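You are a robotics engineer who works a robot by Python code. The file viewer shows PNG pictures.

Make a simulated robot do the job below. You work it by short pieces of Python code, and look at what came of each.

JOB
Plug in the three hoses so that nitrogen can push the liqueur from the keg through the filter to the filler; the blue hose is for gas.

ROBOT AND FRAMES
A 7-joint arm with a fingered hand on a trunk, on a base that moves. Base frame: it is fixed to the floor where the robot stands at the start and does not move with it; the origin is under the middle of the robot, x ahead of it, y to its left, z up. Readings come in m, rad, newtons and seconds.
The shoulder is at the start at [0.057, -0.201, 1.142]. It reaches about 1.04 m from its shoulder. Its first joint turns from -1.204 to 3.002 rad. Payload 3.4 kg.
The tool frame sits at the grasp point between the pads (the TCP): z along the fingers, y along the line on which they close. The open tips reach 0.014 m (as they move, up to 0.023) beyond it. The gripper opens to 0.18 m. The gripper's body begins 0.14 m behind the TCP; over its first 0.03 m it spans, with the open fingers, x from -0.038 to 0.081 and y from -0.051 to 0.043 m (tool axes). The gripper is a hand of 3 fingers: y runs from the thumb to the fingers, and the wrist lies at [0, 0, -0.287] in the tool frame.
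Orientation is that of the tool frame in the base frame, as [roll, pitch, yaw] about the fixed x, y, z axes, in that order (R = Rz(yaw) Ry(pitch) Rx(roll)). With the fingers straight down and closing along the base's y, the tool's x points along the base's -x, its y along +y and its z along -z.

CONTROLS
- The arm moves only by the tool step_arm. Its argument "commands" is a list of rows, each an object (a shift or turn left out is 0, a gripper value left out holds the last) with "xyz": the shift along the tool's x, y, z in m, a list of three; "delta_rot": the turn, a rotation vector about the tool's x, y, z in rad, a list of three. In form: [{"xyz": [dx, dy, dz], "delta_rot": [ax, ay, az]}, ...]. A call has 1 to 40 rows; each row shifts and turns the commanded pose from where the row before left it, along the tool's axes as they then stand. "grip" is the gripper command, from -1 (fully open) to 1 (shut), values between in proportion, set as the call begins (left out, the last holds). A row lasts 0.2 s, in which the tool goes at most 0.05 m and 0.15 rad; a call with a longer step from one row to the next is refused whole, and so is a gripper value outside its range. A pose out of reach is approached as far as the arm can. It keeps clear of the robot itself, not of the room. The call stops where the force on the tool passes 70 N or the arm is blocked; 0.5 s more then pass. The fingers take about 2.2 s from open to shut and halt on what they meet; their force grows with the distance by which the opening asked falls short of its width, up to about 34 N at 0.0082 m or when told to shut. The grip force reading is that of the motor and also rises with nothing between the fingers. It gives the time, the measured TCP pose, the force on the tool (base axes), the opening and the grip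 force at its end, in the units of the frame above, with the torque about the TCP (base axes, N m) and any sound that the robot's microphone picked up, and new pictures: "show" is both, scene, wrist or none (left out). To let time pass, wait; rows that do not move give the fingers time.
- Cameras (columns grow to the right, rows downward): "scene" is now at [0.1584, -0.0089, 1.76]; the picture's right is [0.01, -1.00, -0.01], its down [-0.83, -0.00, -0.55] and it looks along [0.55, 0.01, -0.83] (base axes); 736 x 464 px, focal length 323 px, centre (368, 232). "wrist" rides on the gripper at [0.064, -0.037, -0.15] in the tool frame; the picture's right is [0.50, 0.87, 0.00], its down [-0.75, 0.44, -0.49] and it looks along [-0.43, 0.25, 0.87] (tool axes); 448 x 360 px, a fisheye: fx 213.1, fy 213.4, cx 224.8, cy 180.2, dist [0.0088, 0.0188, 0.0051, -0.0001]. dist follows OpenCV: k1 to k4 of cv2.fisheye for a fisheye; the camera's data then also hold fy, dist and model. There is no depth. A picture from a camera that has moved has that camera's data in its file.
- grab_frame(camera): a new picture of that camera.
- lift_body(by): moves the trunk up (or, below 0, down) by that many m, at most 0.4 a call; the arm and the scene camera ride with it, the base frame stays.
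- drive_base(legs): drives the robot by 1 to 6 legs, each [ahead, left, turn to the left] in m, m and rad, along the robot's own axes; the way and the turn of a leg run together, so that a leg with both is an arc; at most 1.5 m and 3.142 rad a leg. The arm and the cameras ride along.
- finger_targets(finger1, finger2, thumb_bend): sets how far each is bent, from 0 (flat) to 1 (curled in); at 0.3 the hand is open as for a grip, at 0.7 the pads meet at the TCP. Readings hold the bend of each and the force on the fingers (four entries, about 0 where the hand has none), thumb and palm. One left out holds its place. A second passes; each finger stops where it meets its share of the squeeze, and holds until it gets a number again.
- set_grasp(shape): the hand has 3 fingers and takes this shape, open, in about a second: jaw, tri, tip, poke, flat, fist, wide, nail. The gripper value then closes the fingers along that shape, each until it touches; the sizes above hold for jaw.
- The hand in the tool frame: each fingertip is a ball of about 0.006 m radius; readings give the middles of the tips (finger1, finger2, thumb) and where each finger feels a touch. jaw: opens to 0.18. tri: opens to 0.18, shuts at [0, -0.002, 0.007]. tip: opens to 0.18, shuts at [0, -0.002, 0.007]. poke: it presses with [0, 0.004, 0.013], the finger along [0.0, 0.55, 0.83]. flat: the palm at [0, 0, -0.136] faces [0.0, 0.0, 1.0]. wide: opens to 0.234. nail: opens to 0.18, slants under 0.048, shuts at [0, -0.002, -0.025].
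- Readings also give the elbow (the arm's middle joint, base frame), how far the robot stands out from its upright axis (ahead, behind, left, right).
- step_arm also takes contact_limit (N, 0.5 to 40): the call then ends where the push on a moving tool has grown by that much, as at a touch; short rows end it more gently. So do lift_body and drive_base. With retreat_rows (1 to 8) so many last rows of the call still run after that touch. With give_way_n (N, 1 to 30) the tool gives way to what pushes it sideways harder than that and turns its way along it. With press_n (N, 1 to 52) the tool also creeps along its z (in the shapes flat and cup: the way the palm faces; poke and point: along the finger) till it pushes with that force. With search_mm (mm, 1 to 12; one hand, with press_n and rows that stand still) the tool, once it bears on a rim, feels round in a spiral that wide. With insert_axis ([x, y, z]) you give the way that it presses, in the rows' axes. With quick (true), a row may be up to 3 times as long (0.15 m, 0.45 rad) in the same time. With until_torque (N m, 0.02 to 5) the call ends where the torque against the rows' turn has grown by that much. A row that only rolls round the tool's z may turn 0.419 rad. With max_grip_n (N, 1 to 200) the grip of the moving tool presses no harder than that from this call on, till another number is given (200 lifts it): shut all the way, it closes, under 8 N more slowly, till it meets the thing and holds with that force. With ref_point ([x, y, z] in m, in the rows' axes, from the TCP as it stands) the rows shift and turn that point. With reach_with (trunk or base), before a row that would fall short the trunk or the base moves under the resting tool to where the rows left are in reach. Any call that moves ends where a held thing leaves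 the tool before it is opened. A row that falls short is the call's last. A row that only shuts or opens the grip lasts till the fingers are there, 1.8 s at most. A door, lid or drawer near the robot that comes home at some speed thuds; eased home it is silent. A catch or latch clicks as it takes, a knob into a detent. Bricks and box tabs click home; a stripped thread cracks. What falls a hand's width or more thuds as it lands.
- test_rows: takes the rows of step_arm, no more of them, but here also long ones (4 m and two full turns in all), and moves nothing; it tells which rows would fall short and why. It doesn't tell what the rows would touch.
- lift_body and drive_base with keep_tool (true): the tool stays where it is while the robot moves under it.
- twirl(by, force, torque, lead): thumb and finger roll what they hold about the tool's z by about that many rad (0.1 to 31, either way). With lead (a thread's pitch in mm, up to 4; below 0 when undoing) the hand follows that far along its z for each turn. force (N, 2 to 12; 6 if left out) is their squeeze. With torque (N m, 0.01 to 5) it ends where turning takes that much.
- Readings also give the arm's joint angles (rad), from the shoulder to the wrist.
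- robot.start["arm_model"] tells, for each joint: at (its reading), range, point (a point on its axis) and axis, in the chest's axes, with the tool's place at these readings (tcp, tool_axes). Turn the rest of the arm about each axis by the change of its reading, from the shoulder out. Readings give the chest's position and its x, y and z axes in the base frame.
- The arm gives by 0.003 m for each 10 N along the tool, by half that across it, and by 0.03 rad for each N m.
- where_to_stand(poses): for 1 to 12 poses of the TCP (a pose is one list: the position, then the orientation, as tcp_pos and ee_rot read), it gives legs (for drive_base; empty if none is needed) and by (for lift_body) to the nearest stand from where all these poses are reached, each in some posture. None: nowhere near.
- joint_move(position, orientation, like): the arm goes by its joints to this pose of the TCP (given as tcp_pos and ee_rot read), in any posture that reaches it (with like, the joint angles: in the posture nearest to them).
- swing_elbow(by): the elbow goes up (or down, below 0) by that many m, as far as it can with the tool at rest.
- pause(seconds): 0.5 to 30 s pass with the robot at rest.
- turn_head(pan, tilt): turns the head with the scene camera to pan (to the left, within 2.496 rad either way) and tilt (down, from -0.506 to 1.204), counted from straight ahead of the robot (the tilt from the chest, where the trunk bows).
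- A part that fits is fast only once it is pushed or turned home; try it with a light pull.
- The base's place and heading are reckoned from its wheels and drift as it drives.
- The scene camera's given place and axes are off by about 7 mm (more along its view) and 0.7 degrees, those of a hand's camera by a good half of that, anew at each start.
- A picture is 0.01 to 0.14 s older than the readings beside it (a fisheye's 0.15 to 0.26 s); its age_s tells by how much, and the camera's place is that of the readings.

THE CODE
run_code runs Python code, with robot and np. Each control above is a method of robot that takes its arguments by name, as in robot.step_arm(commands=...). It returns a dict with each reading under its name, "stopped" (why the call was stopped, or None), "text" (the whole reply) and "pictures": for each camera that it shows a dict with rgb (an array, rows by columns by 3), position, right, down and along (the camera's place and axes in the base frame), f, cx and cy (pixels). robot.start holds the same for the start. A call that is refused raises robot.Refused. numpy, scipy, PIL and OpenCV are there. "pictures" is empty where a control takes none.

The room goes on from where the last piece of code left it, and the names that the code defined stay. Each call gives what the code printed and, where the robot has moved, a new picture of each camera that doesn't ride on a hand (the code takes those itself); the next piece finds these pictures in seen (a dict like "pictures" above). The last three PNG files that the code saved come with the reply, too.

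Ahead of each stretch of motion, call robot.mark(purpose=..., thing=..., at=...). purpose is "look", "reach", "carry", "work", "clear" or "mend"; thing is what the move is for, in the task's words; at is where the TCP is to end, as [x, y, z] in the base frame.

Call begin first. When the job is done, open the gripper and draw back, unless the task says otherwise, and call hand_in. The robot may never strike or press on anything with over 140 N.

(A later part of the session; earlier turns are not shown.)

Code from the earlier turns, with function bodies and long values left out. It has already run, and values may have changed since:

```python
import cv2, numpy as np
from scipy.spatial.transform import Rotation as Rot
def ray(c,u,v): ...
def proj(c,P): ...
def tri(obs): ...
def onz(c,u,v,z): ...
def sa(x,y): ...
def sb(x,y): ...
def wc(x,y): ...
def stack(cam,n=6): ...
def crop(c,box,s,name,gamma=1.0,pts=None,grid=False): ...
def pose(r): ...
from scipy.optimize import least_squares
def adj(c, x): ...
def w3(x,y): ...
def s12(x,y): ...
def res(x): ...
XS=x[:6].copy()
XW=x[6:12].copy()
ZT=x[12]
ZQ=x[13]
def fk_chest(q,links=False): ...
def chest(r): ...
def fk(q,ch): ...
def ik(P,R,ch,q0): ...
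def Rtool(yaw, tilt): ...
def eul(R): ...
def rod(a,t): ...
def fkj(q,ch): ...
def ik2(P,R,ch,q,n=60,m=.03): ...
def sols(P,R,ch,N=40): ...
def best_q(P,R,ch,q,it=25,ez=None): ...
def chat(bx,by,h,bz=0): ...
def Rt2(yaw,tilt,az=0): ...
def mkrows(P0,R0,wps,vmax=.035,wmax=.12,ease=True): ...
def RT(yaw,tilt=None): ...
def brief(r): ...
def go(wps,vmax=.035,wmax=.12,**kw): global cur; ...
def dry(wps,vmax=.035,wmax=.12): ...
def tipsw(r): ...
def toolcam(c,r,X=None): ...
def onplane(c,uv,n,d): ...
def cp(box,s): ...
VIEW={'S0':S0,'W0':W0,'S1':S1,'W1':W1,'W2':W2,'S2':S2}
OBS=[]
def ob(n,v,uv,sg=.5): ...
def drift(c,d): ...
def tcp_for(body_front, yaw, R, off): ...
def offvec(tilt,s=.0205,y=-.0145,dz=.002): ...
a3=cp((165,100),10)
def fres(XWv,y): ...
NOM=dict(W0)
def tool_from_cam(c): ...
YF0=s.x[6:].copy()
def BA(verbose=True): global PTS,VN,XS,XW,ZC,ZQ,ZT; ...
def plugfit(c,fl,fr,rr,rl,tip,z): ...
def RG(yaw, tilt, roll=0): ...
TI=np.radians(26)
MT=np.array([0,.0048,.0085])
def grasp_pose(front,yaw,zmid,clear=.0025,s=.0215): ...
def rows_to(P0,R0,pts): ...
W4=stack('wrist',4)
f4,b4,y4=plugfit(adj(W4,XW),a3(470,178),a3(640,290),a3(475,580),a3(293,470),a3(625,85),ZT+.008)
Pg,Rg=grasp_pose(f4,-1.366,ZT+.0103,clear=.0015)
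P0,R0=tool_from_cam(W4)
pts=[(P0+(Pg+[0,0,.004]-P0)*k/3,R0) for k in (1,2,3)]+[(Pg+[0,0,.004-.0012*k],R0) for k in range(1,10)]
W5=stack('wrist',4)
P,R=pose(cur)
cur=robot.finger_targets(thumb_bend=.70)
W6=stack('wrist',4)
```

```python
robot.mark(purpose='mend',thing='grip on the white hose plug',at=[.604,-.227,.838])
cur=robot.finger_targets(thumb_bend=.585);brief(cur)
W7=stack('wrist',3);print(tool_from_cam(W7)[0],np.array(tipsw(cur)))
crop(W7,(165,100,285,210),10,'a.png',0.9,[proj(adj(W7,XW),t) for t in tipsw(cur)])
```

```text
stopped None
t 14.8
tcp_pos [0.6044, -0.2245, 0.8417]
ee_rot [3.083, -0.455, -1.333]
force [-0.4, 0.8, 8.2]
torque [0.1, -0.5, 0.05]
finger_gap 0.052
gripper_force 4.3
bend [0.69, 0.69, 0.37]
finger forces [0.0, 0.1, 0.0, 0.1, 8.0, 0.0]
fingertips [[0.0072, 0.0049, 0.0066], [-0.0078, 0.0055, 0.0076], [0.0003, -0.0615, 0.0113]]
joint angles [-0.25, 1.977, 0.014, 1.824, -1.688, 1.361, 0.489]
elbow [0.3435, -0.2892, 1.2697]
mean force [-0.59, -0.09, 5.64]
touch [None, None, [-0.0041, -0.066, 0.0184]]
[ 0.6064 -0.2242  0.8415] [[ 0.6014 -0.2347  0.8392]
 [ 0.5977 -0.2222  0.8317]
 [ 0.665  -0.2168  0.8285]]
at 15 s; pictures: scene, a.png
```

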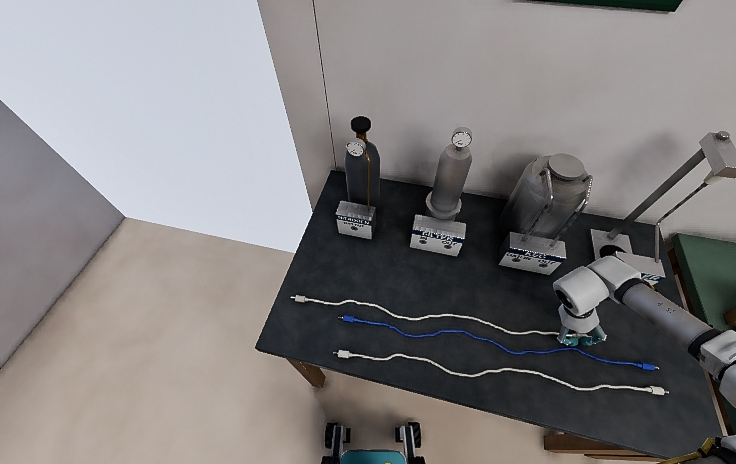

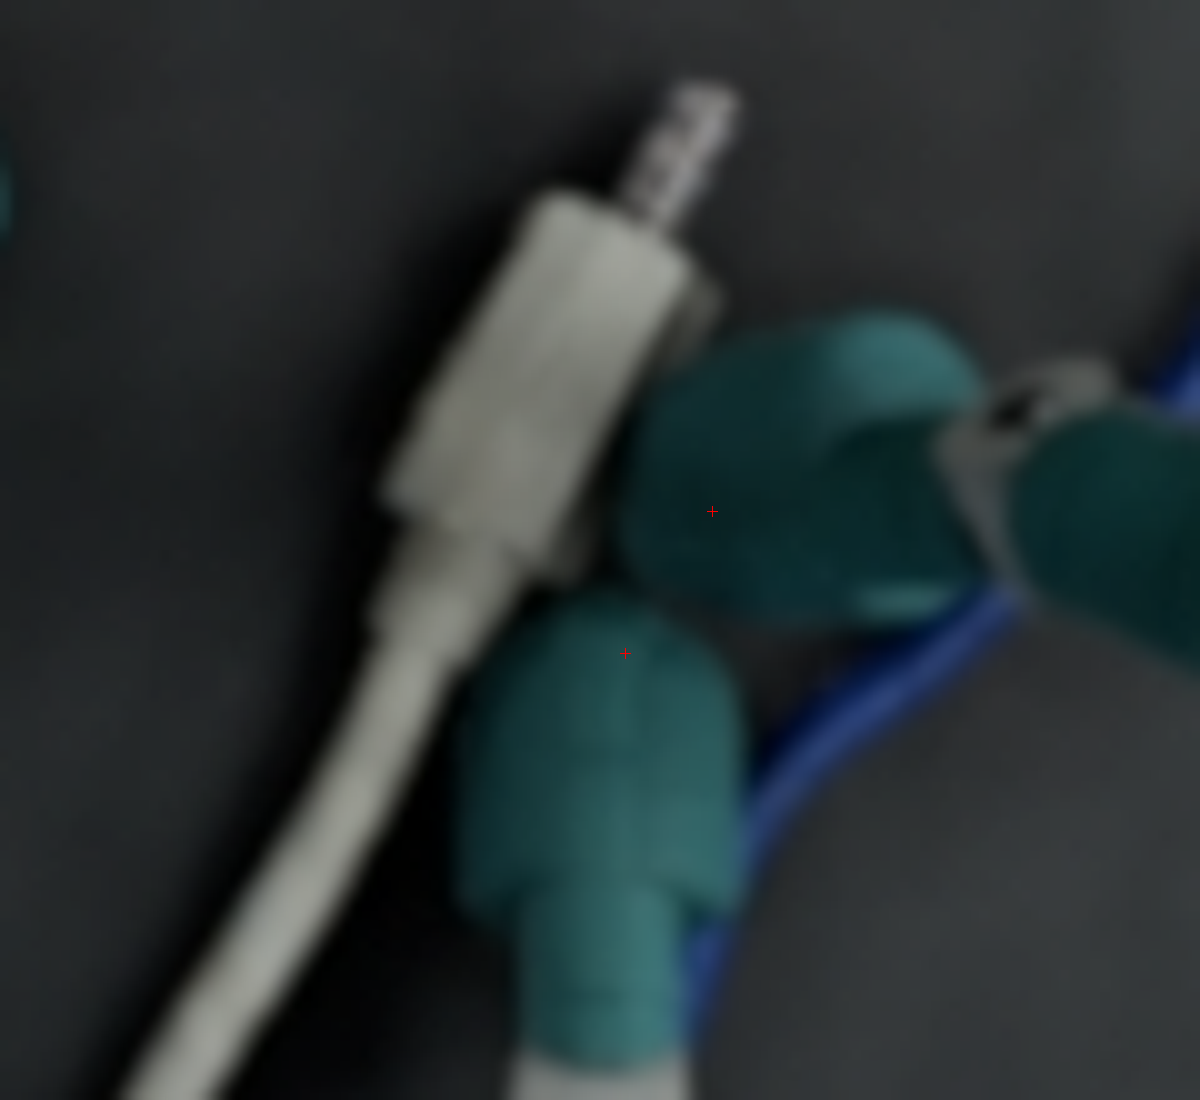

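```python
Pc,Rc=tool_from_cam(W5)   # the commanded pose, unloaded
Rn=RG(-1.366,TI,np.radians(-2));Pn=Pc+Rc@MT-Rn@MT+[-.0015,0,.0003]
rows=mkrows(Pc,Rc,[(Pn,Rn)],vmax=.004,wmax=.05,ease=False)
cur=robot.step_arm(commands=rows);print(cur['text'])
W7=stack('wrist',3);print(tool_from_cam(W7)[0],Pn,np.array(tipsw(cur)))
crop(W7,(0,0,448,360),3,'a.png',0.8,[proj(adj(W7,XW),t) for t in tipsw(cur)])
```

```text
t: 15.7
tcp_pos: [0.6006, -0.2276, 0.8395]
ee_rot: [-3.11, -0.454, -1.377]
force: [-0.4, -0.1, 1.0]
torque: [-0.02, -0.01, 0.02]
finger_gap: 0.0539
gripper_force: 0.1
shape: fingers
bend: [0.69, 0.69, 0.35]
finger forces: [0.0, 0.0, 0.0, 0.0, 0.0, 0.0]
fingertips: [[0.0072, 0.0049, 0.0066], [-0.0084, 0.0037, 0.0082], [0.0002, -0.0632, 0.0137]]
joint angles: [-0.103, 1.937, -0.105, 1.899, -1.765, 1.33, 0.555]
elbow: [0.3214, -0.3022, 1.2664]
joints allow a turn about the tool's z of: [2.793, -3.491]
trunk travel left (down, up): [-0.25, 0.293]
robot x, y, heading: [0.037, 0.1918, 0.309]
stands out: [0.493, 0.268, 0.263, 0.646]
chest position: [0.0778, 0.2006, 1.1434]
chest axes: [[0.9446, 0.3031, -0.1261], [-0.3048, 0.9524, 0.0058], [0.1218, 0.0329, 0.992]]
head pan, tilt: [0.007, 0.981]
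[ 0.6023 -0.2267  0.8385] [ 0.6019 -0.2272  0.8382] [[ 0.5978 -0.2378  0.8366]
 [ 0.5965 -0.2244  0.8283]
 [ 0.664  -0.2206  0.8291]]
at 16 s; pictures: scene, a.png
```

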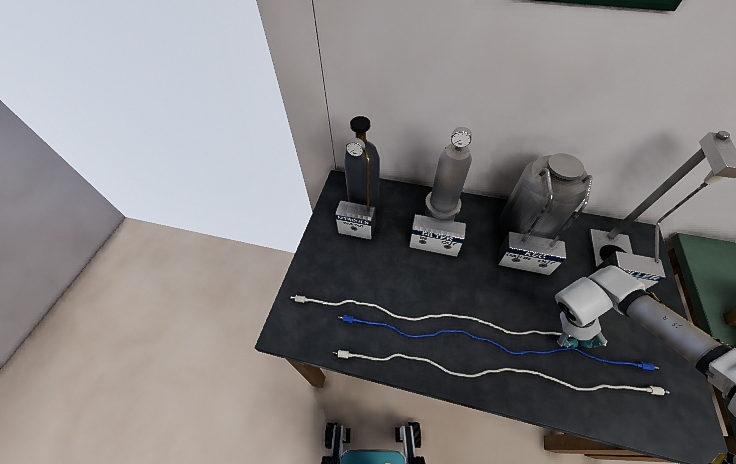

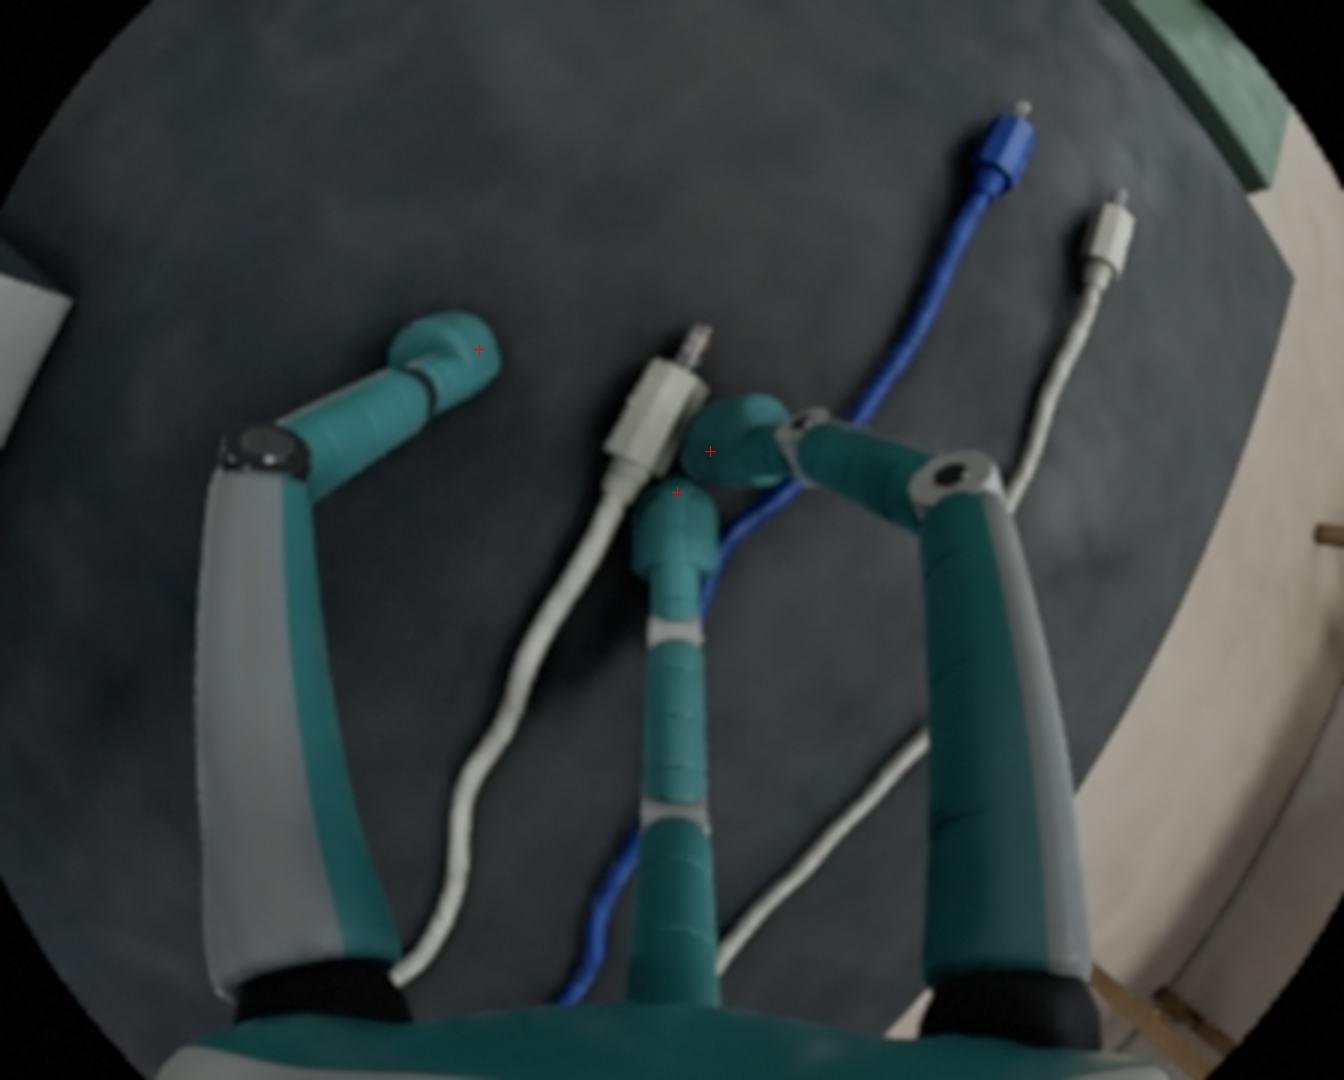

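```python
CT=adj(NOM,XW)
st={'open':((228,438),(325,348),.096,.0073),'W2 .60':((309,455),(512,435),.0287,.0078),'W3 .565':((270,443),(483,424),.037,.0078),'W5':((262,441),(476,424),.0397,.0068),'W6':((372,470),(547,447),.0211,.013),'W7':((263,441),(428,388),.0632,.0137)}
for n,(k,d,a,z) in st.items():
    K=onplane(CT,w3(*k),[1,0,0],.0023)
    # distal joint: on the thumb's plane, one link from the knuckle, nearest the ring in the picture
    best=min(((np.linalg.norm(proj(CT,np.array([0.002,K[1]+.048*np.sin(t),K[2]+.048*np.cos(t)]))-w3(*d)),t) for t in np.linspace(-.8,1.2,400)))
    t=best[1];D=np.array([K[1]+.048*np.sin(t),K[2]+.048*np.cos(t)])
    print(n,'knuckle',K[1:],'mid',np.degrees(t).round(1),'err',round(best[0],1),'dist',np.degrees(np.arctan2(-a-D[0],z-D[1])).round(1),np.hypot(-a-D[0],z-D[1]).round(4))
r=robot.grab_frame(camera='wrist');print(r['text'])
```

```text
open knuckle [-0.0776 -0.0774] mid -10.2 err 1.6 dist -14.7 0.0387
W2 .60 knuckle [-0.0659 -0.0713] mid 32.6 err 0.7 dist 16.3 0.0402
W3 .565 knuckle [-0.0722 -0.0733] mid 32.3 err 1.0 dist 13.2 0.0416
W5 knuckle [-0.0734 -0.0738] mid 32.6 err 0.3 dist 11.0 0.041
W6 knuckle [-0.0562 -0.0668] mid 30.3 err 1.1 dist 15.9 0.0399
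W7 knuckle [-0.0733 -0.0737] mid 14.5 err 0.1 dist -2.7 0.041
taken
at 16 s; pictures: none, as the robot has not moved
```

```python
robot.mark(purpose='reach',thing='grip the right plug of the far white hose',at=[.602,-.227,.838])
cur=robot.finger_targets(finger1=.697,finger2=.697,thumb_bend=.76);print(cur['text'])
W8=stack('wrist',3);print(tool_from_cam(W8)[0],np.array(tipsw(cur)))
crop(W8,(0,0,448,360),3,'b.png',0.8,[proj(adj(W8,XW),t) for t in tipsw(cur)])
crop(W8,(165,100,285,210),10,'a.png',0.9,[proj(adj(W8,XW),t) for t in tipsw(cur)])
```

```text
t: 17.4
tcp_pos: [0.6024, -0.2262, 0.8382]
ee_rot: [-3.107, -0.453, -1.382]
force: [-1.3, -0.1, 1.9]
mean force: [-0.26, 0.03, 0.91]
torque: [-0.01, 0.0, -0.01]
finger_gap: 0.0069
gripper_force: 27.2
shape: fingers
bend: [0.67, 0.67, 0.67]
finger forces: [14.2, 12.5, 0.0, 0.1, 26.7, 0.0]
fingertips: [[0.0081, 0.0101, 0.0094], [-0.0089, 0.0096, 0.0079], [0.0, -0.0096, 0.004]]
touch: [[0.008, 0.0079, 0.0133], [-0.0088, 0.0072, 0.0082], [-0.0004, -0.0062, 0.0062]]
joint angles: [-0.099, 1.939, -0.105, 1.901, -1.765, 1.332, 0.559]
elbow: [0.3206, -0.3052, 1.267]
trunk travel left (down, up): [-0.25, 0.293]
robot x, y, heading: [0.0369, 0.1919, 0.309]
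stands out: [0.493, 0.268, 0.263, 0.646]
chest position: [0.0778, 0.2006, 1.1435]
chest axes: [[0.9446, 0.3029, -0.1261], [-0.3047, 0.9524, 0.0058], [0.1218, 0.0329, 0.992]]
head pan, tilt: [0.007, 0.981]
[ 0.6023 -0.226   0.8397] [[ 0.595  -0.2394  0.833 ]
 [ 0.5924 -0.2236  0.8269]
 [ 0.6123 -0.2259  0.8349]]
at 18 s; pictures: scene, b.png, a.png
```

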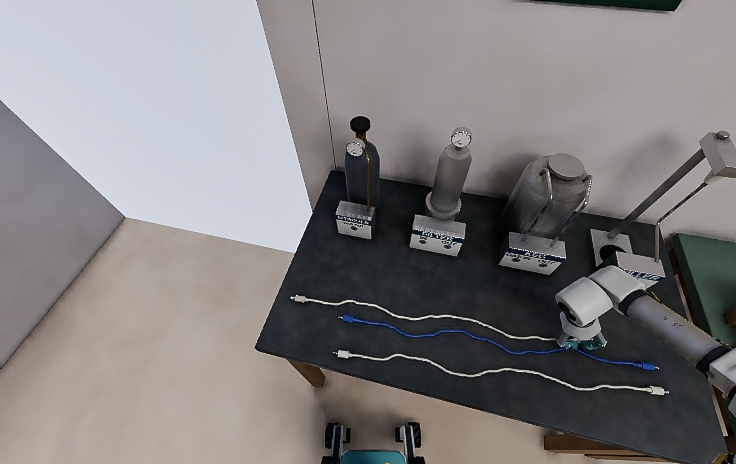

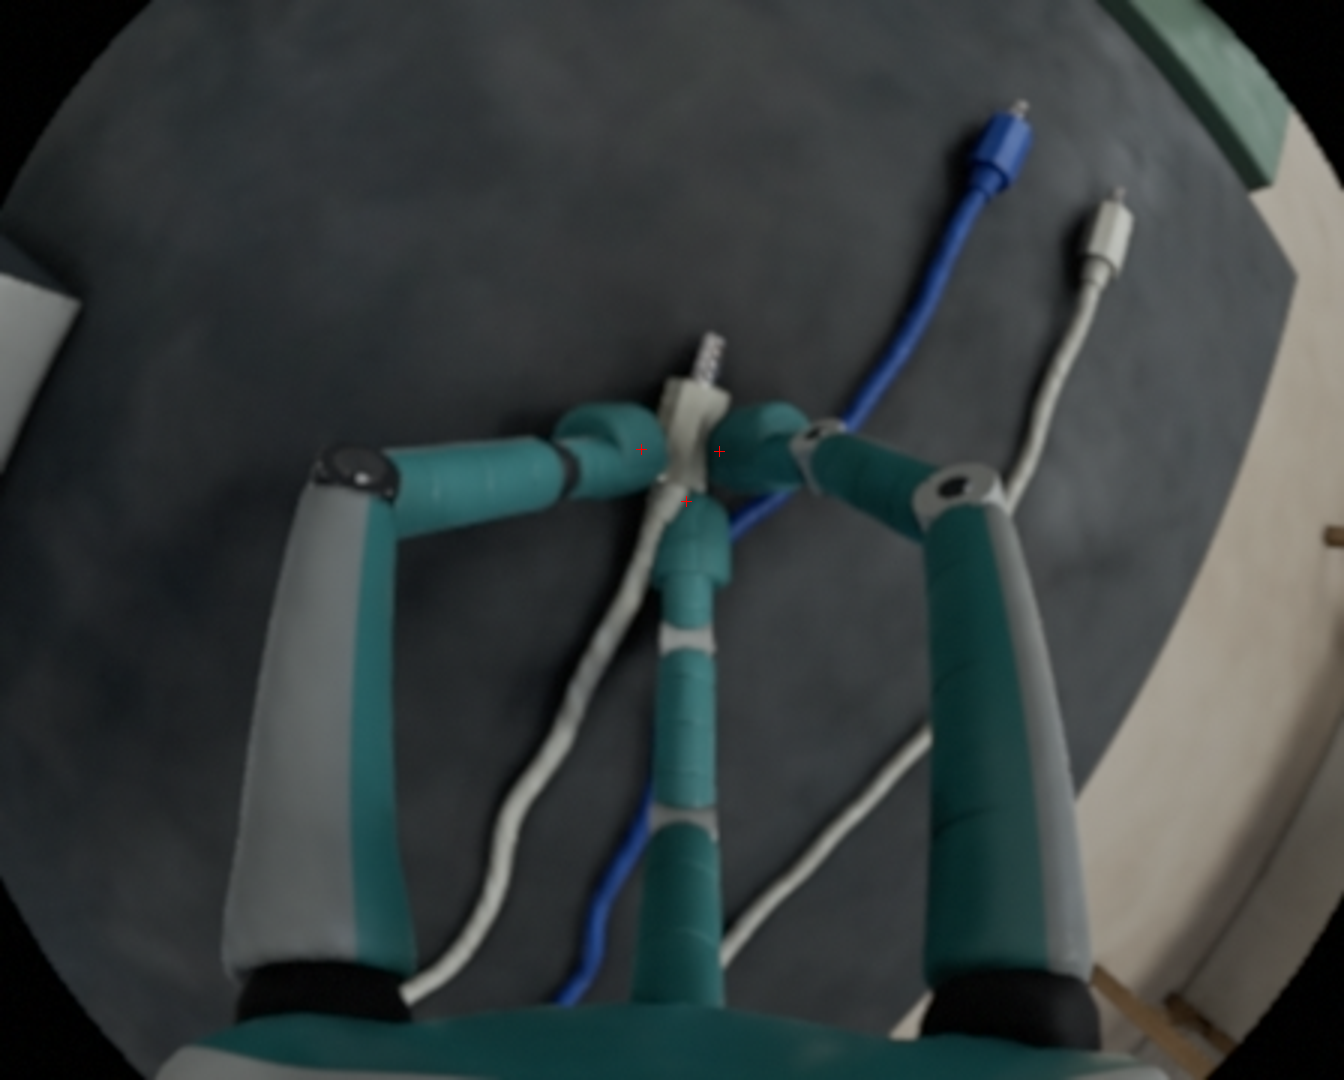

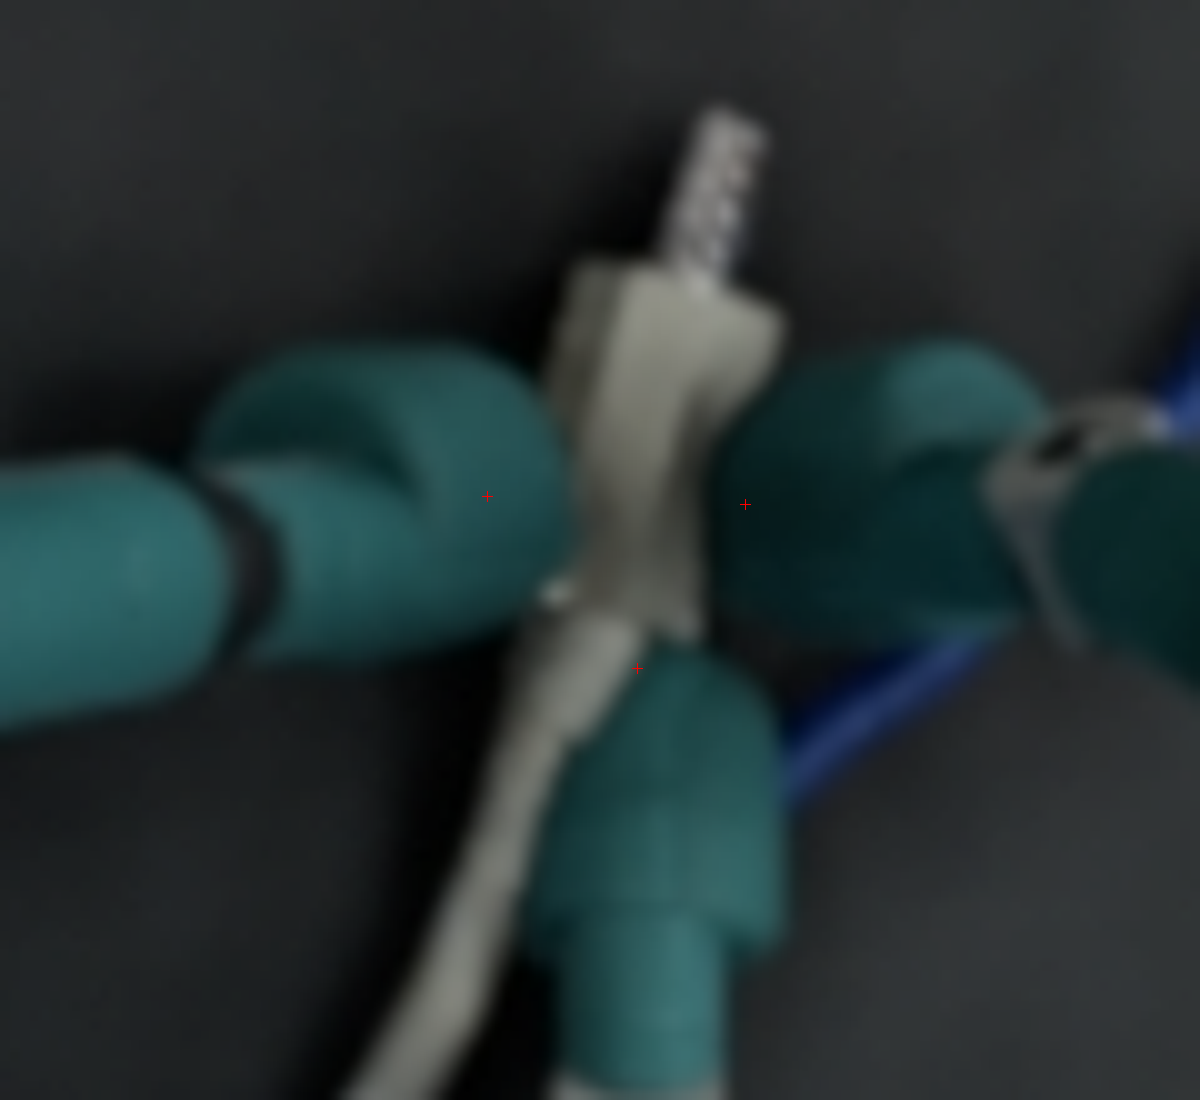

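```python
W8=stack('wrist',8);R8=cur
VIEW['W5']=W5;VIEW['W7']=W7
ob('tc1','W5',w3(1263,287));ob('keg_br','W5',w3(40,289));ob('c_br','W5',w3(1001,160));ob('c_Br','W5',w3(1096,246))
ob('tc1','W7',w3(1296,278));ob('keg_br','W7',w3(74,299));ob('c_br','W7',w3(1005,153));ob('c_Br','W7',w3(1109,238))
ZT_TOUCH=.8196
import inspect
def BA(verbose=True):
    global XS,XW,ZT,ZQ,PTS,ZC,VN
    names=sorted({o[0] for o in OBS});vs=[k for k in VIEW if k[0]=='W'];N=18+2*len(names);NF=len(YF0)
    def zof(n,x): return x[13] if n[:2]=='P_' else x[12]+x[14] if n[:2]=='c_' else x[12]
    def res(x):
        cams={k:adj(c,x[:6] if k[0]=='S' else x[6:12]+x[N+NF+6*vs.index(k):N+NF+6*vs.index(k)+6]) for k,c in VIEW.items()}
        for k in('S0','W0'):cams[k]=drift(cams[k],x[15:18])
        r=[]
        for n,v,uv,sg in OBS:
            i=names.index(n);r+=list((proj(cams[v],np.r_[x[18+2*i:20+2*i],zof(n,x)])-uv)/sg)
        r+=list(x[:3]/.008)+list(x[3:6]/.005)+list(x[6:9]/.005)+list(x[9:12]/.003)+[(x[14]-.0085)/.0007,(x[12]-ZT_TOUCH)/.0008]+list(x[15:18]/[.005,.005,.01])
        r+=list(x[N+NF:]/np.tile([.002]*3+[.0007]*3,len(vs)))+list(.7*fres(x[6:12],x[N:N+NF]))
        return np.array(r)
    x0=np.r_[XS,XW,ZT,ZQ,.008,0,0,0]
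    for n in names:
        o=[o for o in OBS if o[0]==n][0];x0=np.r_[x0,PTS[n][:2] if n in PTS else onz(VIEW[o[1]],*o[2],.83)[:2]]
    x0=np.r_[x0,YF0,np.zeros(6*len(vs))]
    s=least_squares(res,x0,loss='soft_l1',x_scale=.01,max_nfev=25);x=s.x
    C=np.linalg.inv(s.jac.T@s.jac);sd=np.sqrt(np.diag(C))
    XS,XW,ZT,ZQ,ZC=x[:6],x[6:12],x[12],x[13],x[14]
    VN={k:x[N+NF+6*i:N+NF+6*i+6] for i,k in enumerate(vs)}
    PTS={n:np.r_[x[18+2*i:20+2*i],zof(n,x)] for i,n in enumerate(names)}
    if verbose:
        print('XS',XS,'XW',XW,'sd',sd[6:12]);print('z',x[12:15],sd[12:15],'drift',x[15:18],'rms',np.sqrt(np.mean(s.fun**2)))
        for i,n in enumerate(names):
            if n[:2] in('P_','c_'):print(n,PTS[n],sd[18+2*i:20+2*i])
        for i,o in enumerate(OBS):
            if np.abs(s.fun[2*i:2*i+2]).max()>2.2:print('  res',o[0],o[1],s.fun[2*i:2*i+2])
        for k in VN:print(k,VN[k])
BA()
Wc=adj(W8,XW);P8,Rr8=tool_from_cam(W8)
tip=onz(Wc,*a3(738,112),ZT+.0085);fr=onz(Wc,*a3(681,287),ZT+.0085);re=onz(Wc,*a3(610,622),ZT+.0085);rl=onz(Wc,*a3(538,725),ZT+.0085)
print(tip,fr,re,rl,np.linalg.norm(tip-fr),np.linalg.norm(re-fr),np.arctan2(*(tip-re)[1::-1]),np.arctan2(*(tip-fr)[1::-1]))
print([P8+Rr8@np.array(t) for t in cur['touch']])
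crop(W8,(205,105,255,185),14,'a.png',1.0)
```

```text
XS [-0.0003 -0.0088  0.007  -0.0019  0.0063  0.0034] XW [-0.0016 -0.0038  0.0011  0.0012  0.0079  0.0019] sd [0.0027 0.0023 0.0032 0.0006 0.0014 0.0013]
z [0.82   0.8665 0.0093] [0.0009 0.0017 0.0008] drift [-0.0005 -0.0004  0.0033] rms 0.7239706043737597
P_fill [ 0.8085 -0.3538  0.8665] [0.002  0.0017]
P_fin [0.7628 0.2547 0.8665] [0.0023 0.0022]
P_fout [0.7694 0.1749 0.8665] [0.002  0.0018]
P_kin [ 0.7846 -0.0346  0.8665] [0.0016 0.0013]
P_kout [ 0.7903 -0.114   0.8665] [0.0015 0.0012]
P_n2 [0.7452 0.4839 0.8665] [0.0028 0.0029]
c_Al [0.4756 0.5649 0.8293] [0.0028 0.0032]
c_Ar [ 0.6187 -0.2348  0.8293] [0.001  0.0012]
c_Bl [0.3642 0.3825 0.8293] [0.0022 0.0027]
c_Br [ 0.5271 -0.4153  0.8293] [0.0014 0.0015]
c_bl [0.4619 0.4038 0.8293] [0.0022 0.0026]
c_br [ 0.5827 -0.3993  0.8293] [0.0013 0.0015]
W0 [ 0.0002  0.      0.0001  0.0002 -0.0001  0.    ]
W1 [ 0.0005 -0.001   0.001  -0.0002 -0.     -0.0004]
W2 [-0.0003 -0.0034 -0.     -0.0003 -0.0003  0.0008]
W3 [-0.0001  0.0029  0.0014  0.0005  0.0006 -0.0047]
W5 [ 0.0002 -0.0015 -0.0012 -0.0006 -0.0001  0.0001]
W7 [-0.0001  0.0018 -0.0011 -0.0001  0.      0.0006]
[ 0.6163 -0.2662  0.8285] [ 0.6105 -0.2511  0.8285] [ 0.5975 -0.2253  0.8285] [ 0.5969 -0.2149  0.8285] 0.01619111489296055 0.028858439947145507 -1.13999132364736 -1.2060520577766662
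[array([ 0.5975, -0.2402,  0.831 ]), array([ 0.5947, -0.2231,  0.8283]), array([ 0.609 , -0.2269,  0.8342])]
at 22 s; pictures: a.png
```

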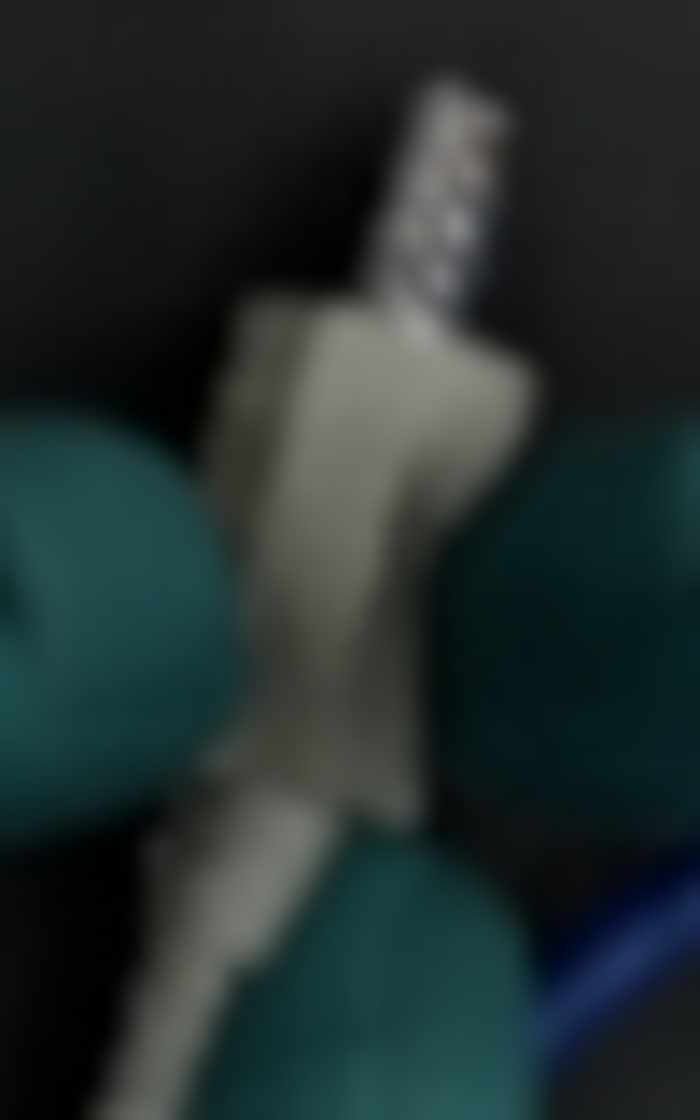

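```python
YF=0.078;NF_=np.array([np.cos(YF),np.sin(YF),0]);LF_=np.array([-NF_[1],NF_[0],0])
yp=-1.17
tipT=Rr8.T@(np.r_[tip[:2],ZT+.009]-P8);dT=Rr8.T@np.array([np.cos(yp),np.sin(yp),0]);print(tipT,dT)
Rn=Rot.from_euler('z',YF-yp).as_matrix()@Rr8
Pn=PTS['P_kout']-.05*NF_-Rn@tipT;print(Pn)
robot.mark(purpose='carry',thing='white hose plug to the keg OUT port',at=[float(a) for a in Pn+.066*NF_])
rows=mkrows(P8,Rr8,[(P8+[0,.003,.03],Rr8),(Pn-.02*NF_+[0,-.005,.008],Rot.from_euler('z',-.1).as_matrix()@Rn),(Pn,Rn)],vmax=.015,wmax=.11)
print(len(rows),robot.test_rows(commands=rows)['text'])
cur=robot.step_arm(commands=rows);print(cur['text'])
W9=stack('wrist',6);S9=stack('scene',4);R9=cur;print(tool_from_cam(W9)[0])
crop(W9,(0,0,448,360),3,'b.png',0.8,[proj(adj(W9,XW),PTS['P_kout'])])
crop(W9,(165,100,285,210),10,'a.png',0.9)
crop(S9,(490,220,630,340),8,'c.png',0.8)
```

```text
[ 0.0333 -0.0051  0.0283] [ 0.8795 -0.1941  0.4346]
[ 0.6978 -0.1184  0.8772]
15 every row is in reach
fingertips at the last pose, as now bent (base frame): [[0.707, -0.132, 0.87], [0.692, -0.129, 0.864], [0.7, -0.111, 0.872]]
t: 25.9
tcp_pos: [0.6969, -0.1203, 0.8758]
ee_rot: [-3.105, -0.455, -0.136]
force: [0.0, -0.4, -0.3]
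torque: [-0.01, -0.01, -0.02]
finger_gap: 0.0068
gripper_force: 27.4
shape: fingers
bend: [0.67, 0.67, 0.67]
finger forces: [14.7, 11.9, 0.1, 0.1, 27.1, 0.1]
fingertips: [[0.0081, 0.0101, 0.0094], [-0.0089, 0.0094, 0.008], [0.0, -0.0096, 0.004]]
touch: [[0.0077, 0.0066, 0.0132], [-0.0086, 0.0065, 0.0075], [-0.0001, -0.0072, 0.0055]]
joint angles: [0.084, 1.843, -0.136, 1.887, -1.691, 0.974, -0.717]
elbow: [0.298, -0.3217, 1.2418]
joints allow a turn about the tool's z of: [3.665, -2.269]
trunk travel left (down, up): [-0.25, 0.293]
robot x, y, heading: [0.0369, 0.1919, 0.309]
stands out: [0.552, 0.268, 0.263, 0.654]
chest position: [0.0779, 0.2003, 1.1435]
chest axes: [[0.9446, 0.303, -0.1261], [-0.3047, 0.9524, 0.0062], [0.1219, 0.0326, 0.992]]
head pan, tilt: [0.007, 0.981]
[ 0.6978 -0.1199  0.877 ]
at 26 s; pictures: scene, b.png, a.png, c.png
```

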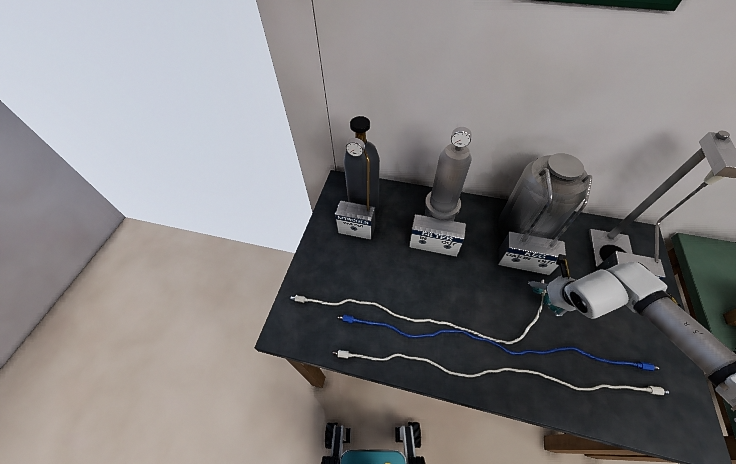

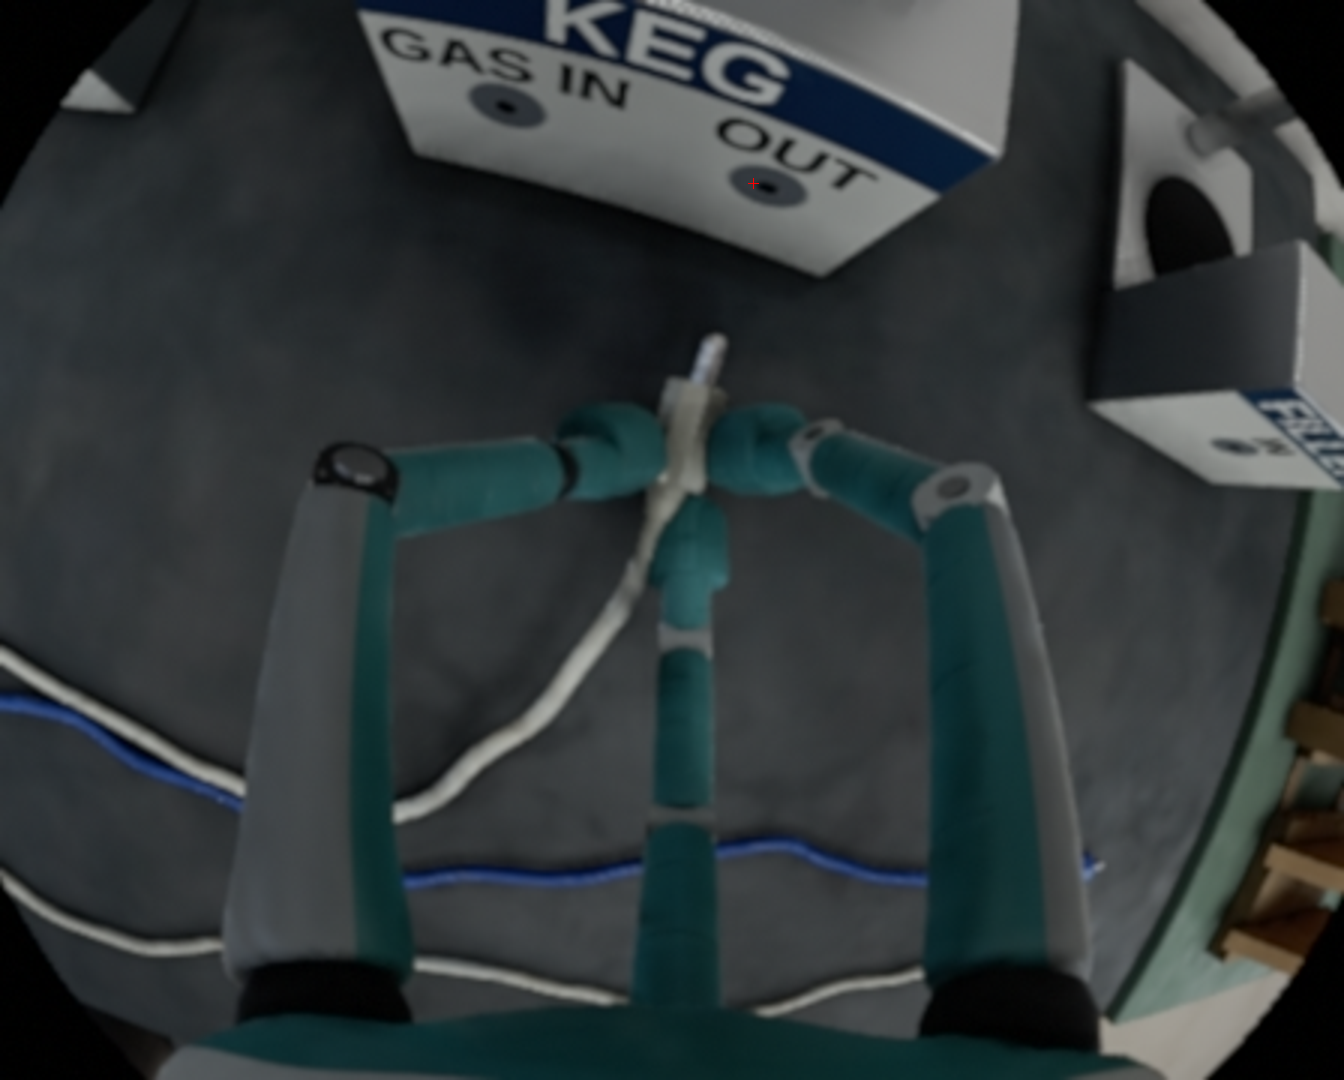

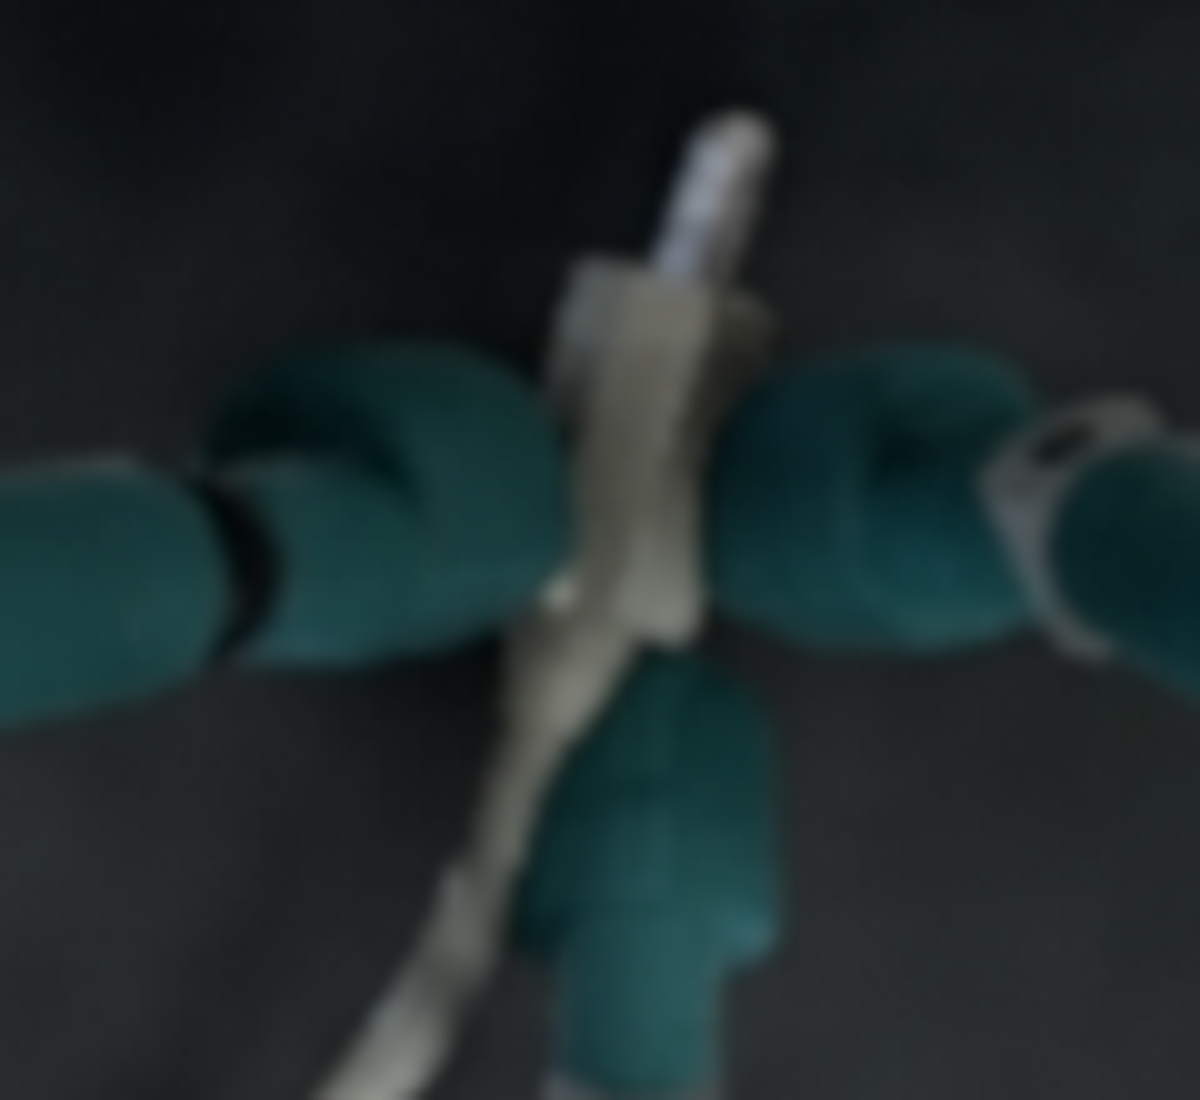

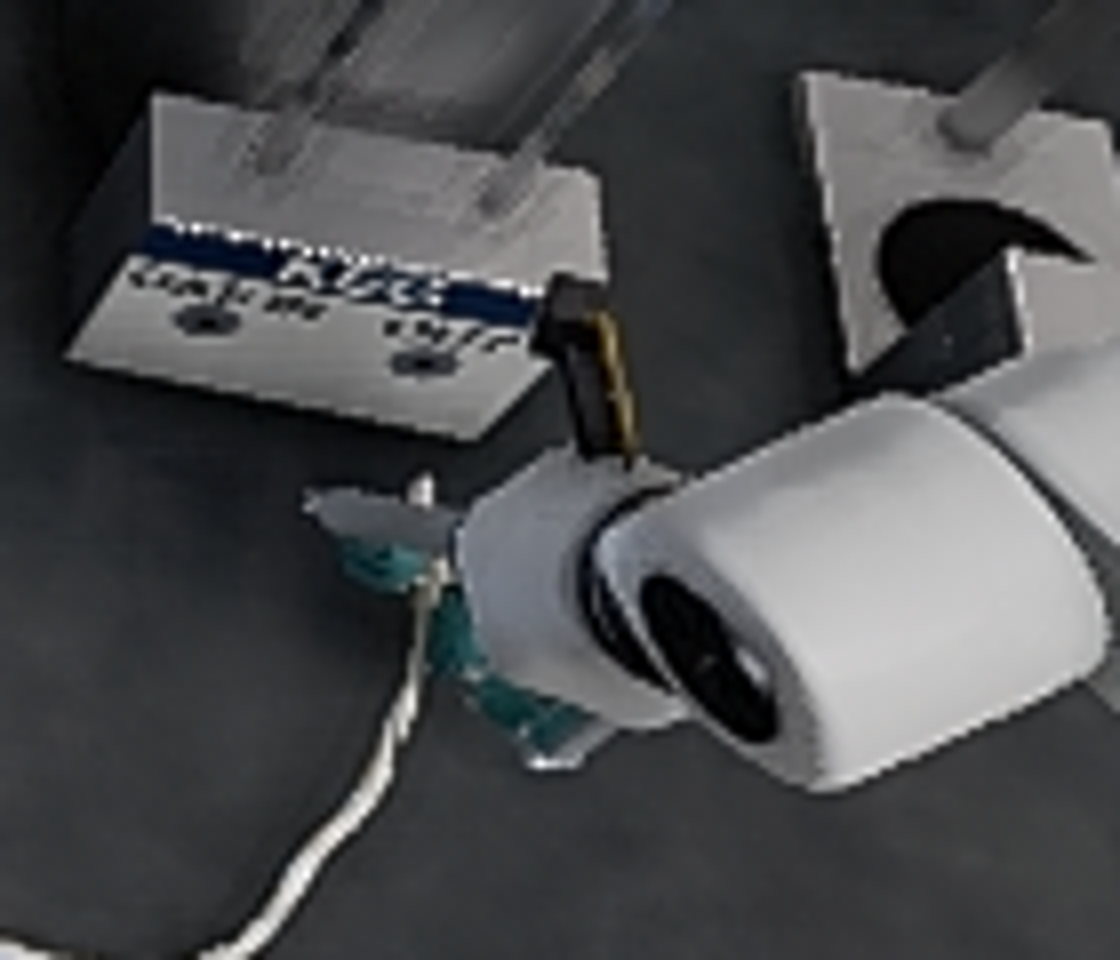

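```python
def blob(c,uv,r=3,dark=True):
    g=c['rgb'].mean(2);u,v=uv
    for i in range(5):
        U,V=np.meshgrid(np.arange(int(u)-r-1,int(u)+r+3),np.arange(int(v)-r-1,int(v)+r+3))
        ok=(V>=0)&(U>=0)&(V<g.shape[0])&(U<g.shape[1]);U,V=U[ok],V[ok]
        m=np.hypot(U-u,V-v)<=r;val=g[V,U]
        ref=np.percentile(val[m],60 if dark else 40)
        w=np.clip(ref-val if dark else val-ref,0,None)*m
        u,v=(w*U).sum()/w.sum(),(w*V).sum()/w.sum()
    return np.array([u,v])
VIEW['W9']=W9;VIEW['S9']=S9
s9=cp((490,220),8)
for n,uv in[('P_kout',w3(767,186)),('P_kin',w3(507,105)),('P_fill',w3(1235,446))]:
    b=blob(W9,uv);print(n,uv,b);ob(n,'W9',b if n!='P_fill' else uv,.3)
ob('keg_br','W9',w3(821,279));ob('keg_bl','W9',w3(412,154));ob('fill_bl','W9',w3(1086,405));ob('fill_br','W9',w3(1212,484));ob('fil_br','W9',w3(136,113))
ob('P_kout','S9',s9(424,363),.3);ob('P_kin','S9',s9(208,321),.3);ob('keg_br','S9',s9(476,443));ob('keg_bl','S9',s9(64,358))
BA()
Wc=adj(W9,XW+VN['W9']);Sc=adj(S9,XS)
print(proj(Sc,PTS['P_kout']),s9(424,363),proj(Wc,PTS['P_kout']))
print(tri([(Wc,*a3(742,112)),(Sc,*s9(423,472))]))
P9,Rr9=tool_from_cam(W9);print('predicted',P9+Rr9@tipT,Rr9@dT)
crop(S9,(530,255,560,305),22,'c.png',0.8,[proj(Sc,P9+Rr9@(tipT-k*dT)) for k in(0,.016,.044,.054)]+[proj(Sc,PTS['P_kout'])])
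```

```text
P_kout (255.16666666666666, 61.5) [255.2792  62.1177]
P_kin (168.5, 34.5) [168.171   35.2643]
P_fill (411.1666666666667, 148.16666666666666) [411.1555 148.6298]
XS [ 0.0018 -0.008   0.0073 -0.0001  0.0081  0.0043] XW [-0.0036 -0.0062  0.0008  0.0014  0.0059  0.002 ] sd [0.0025 0.0021 0.0031 0.0006 0.0011 0.0012]
z [0.82   0.8683 0.0091] [0.0009 0.0012 0.0007] drift [0.     0.0002 0.0035] rms 0.7526425682683405
P_fill [ 0.8076 -0.3551  0.8683] [0.0016 0.0015]
P_fin [0.7625 0.2522 0.8683] [0.0021 0.0019]
P_fout [0.7691 0.1726 0.8683] [0.0018 0.0016]
P_kin [ 0.7839 -0.0363  0.8683] [0.0012 0.001 ]
P_kout [ 0.7897 -0.1161  0.8683] [0.0012 0.0009]
P_n2 [0.7452 0.4807 0.8683] [0.0026 0.0026]
c_Al [0.477  0.5625 0.8291] [0.0027 0.0029]
c_Ar [ 0.6195 -0.2362  0.8291] [0.0009 0.0009]
c_Bl [0.3656 0.3804 0.8291] [0.0022 0.0024]
c_Br [ 0.5279 -0.4166  0.8291] [0.0013 0.0013]
c_bl [0.4631 0.4017 0.8291] [0.0021 0.0023]
c_br [ 0.5835 -0.4006  0.8291] [0.0012 0.0012]
W0 [-0.0001 -0.0004 -0.     -0.     -0.     -0.0001]
W1 [ 0.0002 -0.0017  0.0005 -0.0003  0.     -0.0005]
W2 [ 0.0001 -0.0018  0.0001 -0.0002 -0.0004  0.0008]
W3 [ 0.      0.0041  0.0019  0.0007  0.0005 -0.0052]
W5 [ 0.0005 -0.0004 -0.0009 -0.0003 -0.0001 -0.0002]
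W7 [ 0.      0.0036 -0.0007  0.0001  0.      0.0003]
W9 [-0.0004 -0.0025 -0.0002 -0.0008 -0.0003  0.0011]
[542.6583 264.888 ] (542.5, 264.875) [255.17    61.9451]
(array([ 0.7406, -0.1166,  0.8698]), array([0.0009, 0.0009]))
predicted [ 0.7404 -0.1197  0.8664] [0.9974 0.0726 0.0022]
at 26 s; pictures: c.png
```

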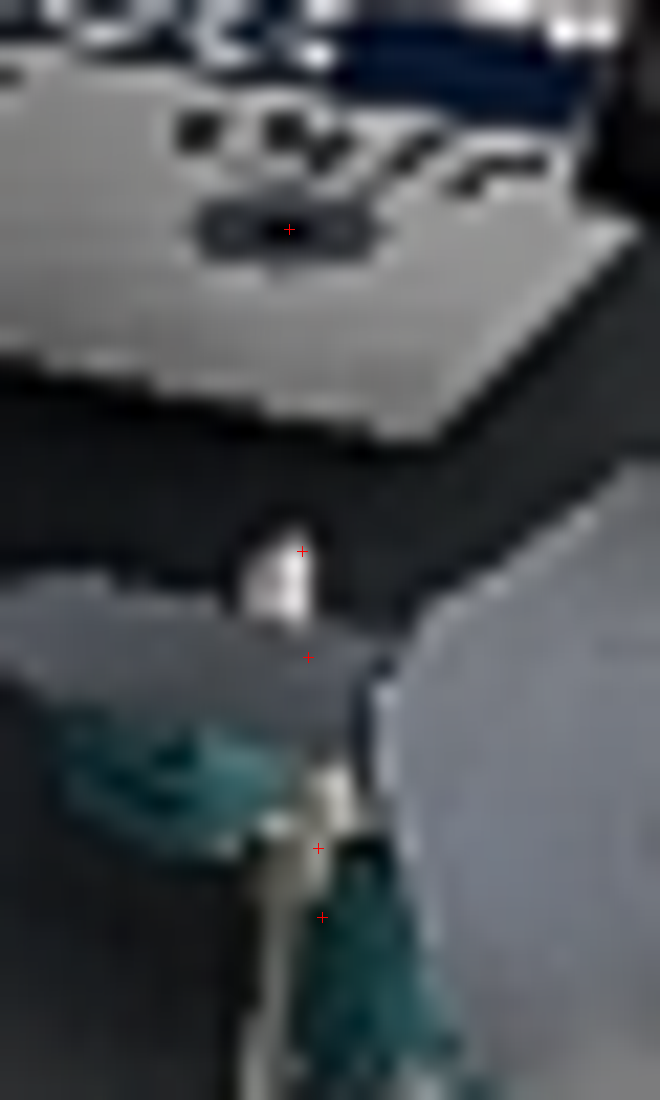

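```python
YF=0.075;NF_=np.array([np.cos(YF),np.sin(YF),0]);LF_=np.array([-NF_[1],NF_[0],0])
tp=onz(Wc,*a3(741,113),.8672);fr=onz(Wc,*a3(683,285),.8672);re=onz(Wc,*a3(610,620),.8672)
print(tp,np.arctan2(*(tp-re)[1::-1]),np.arctan2(*(tp-fr)[1::-1]))
e=PTS['P_kout']-tp;print('to go',e@NF_,e@LF_,e[2])
d=e-.004*NF_
rows=mkrows(P9,Rr9,[(P9+d,Rr9)],vmax=.012)
cur=robot.step_arm(commands=rows);brief(cur)
W10=stack('wrist',6);S10=stack('scene',4);R10=cur;print(tool_from_cam(W10)[0])
Wc=adj(W10,XW)
crop(W10,(195,80,285,170),13,'a.png',0.8,[proj(Wc,PTS['P_kout']+k*NF_) for k in(0,-.004,-.02,-.048)])
crop(W10,(0,0,448,360),3,'b.png',0.8)
crop(S10,(525,250,565,295),22,'c.png',0.8,[proj(adj(S10,XS),PTS['P_kout']+k*NF_) for k in(0,-.004,-.02,-.048)])
```

```text
[ 0.7407 -0.1177  0.8672] 0.09553985825289991 0.026264701267360212
to go 0.049035379926563274 -0.002087848662161868 0.0010972741300233624
stopped None
t 28.3
tcp_pos [0.7414, -0.1188, 0.8769]
ee_rot [-3.105, -0.455, -0.138]
force [0.6, 0.3, -0.5]
torque [0.04, -0.01, 0.0]
finger_gap 0.0068
gripper_force 27.1
bend [0.67, 0.67, 0.67]
finger forces [14.7, 11.9, 0.0, 0.0, 27.4, 0.1]
fingertips [[0.0081, 0.0101, 0.0094], [-0.0089, 0.0094, 0.008], [0.0, -0.0096, 0.004]]
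joint angles [-0.23, 1.892, 0.131, 1.742, -1.616, 0.925, -0.778]
elbow [0.3349, -0.3023, 1.2466]
touch [[0.0083, 0.0066, 0.0129], [-0.0094, 0.0073, 0.0078], [0.0007, -0.0067, 0.006]]
joints allow a turn about the tool's z of [3.84, -2.094]
[ 0.7432 -0.1186  0.8776]
at 28 s; pictures: scene, a.png, b.png, c.png
```

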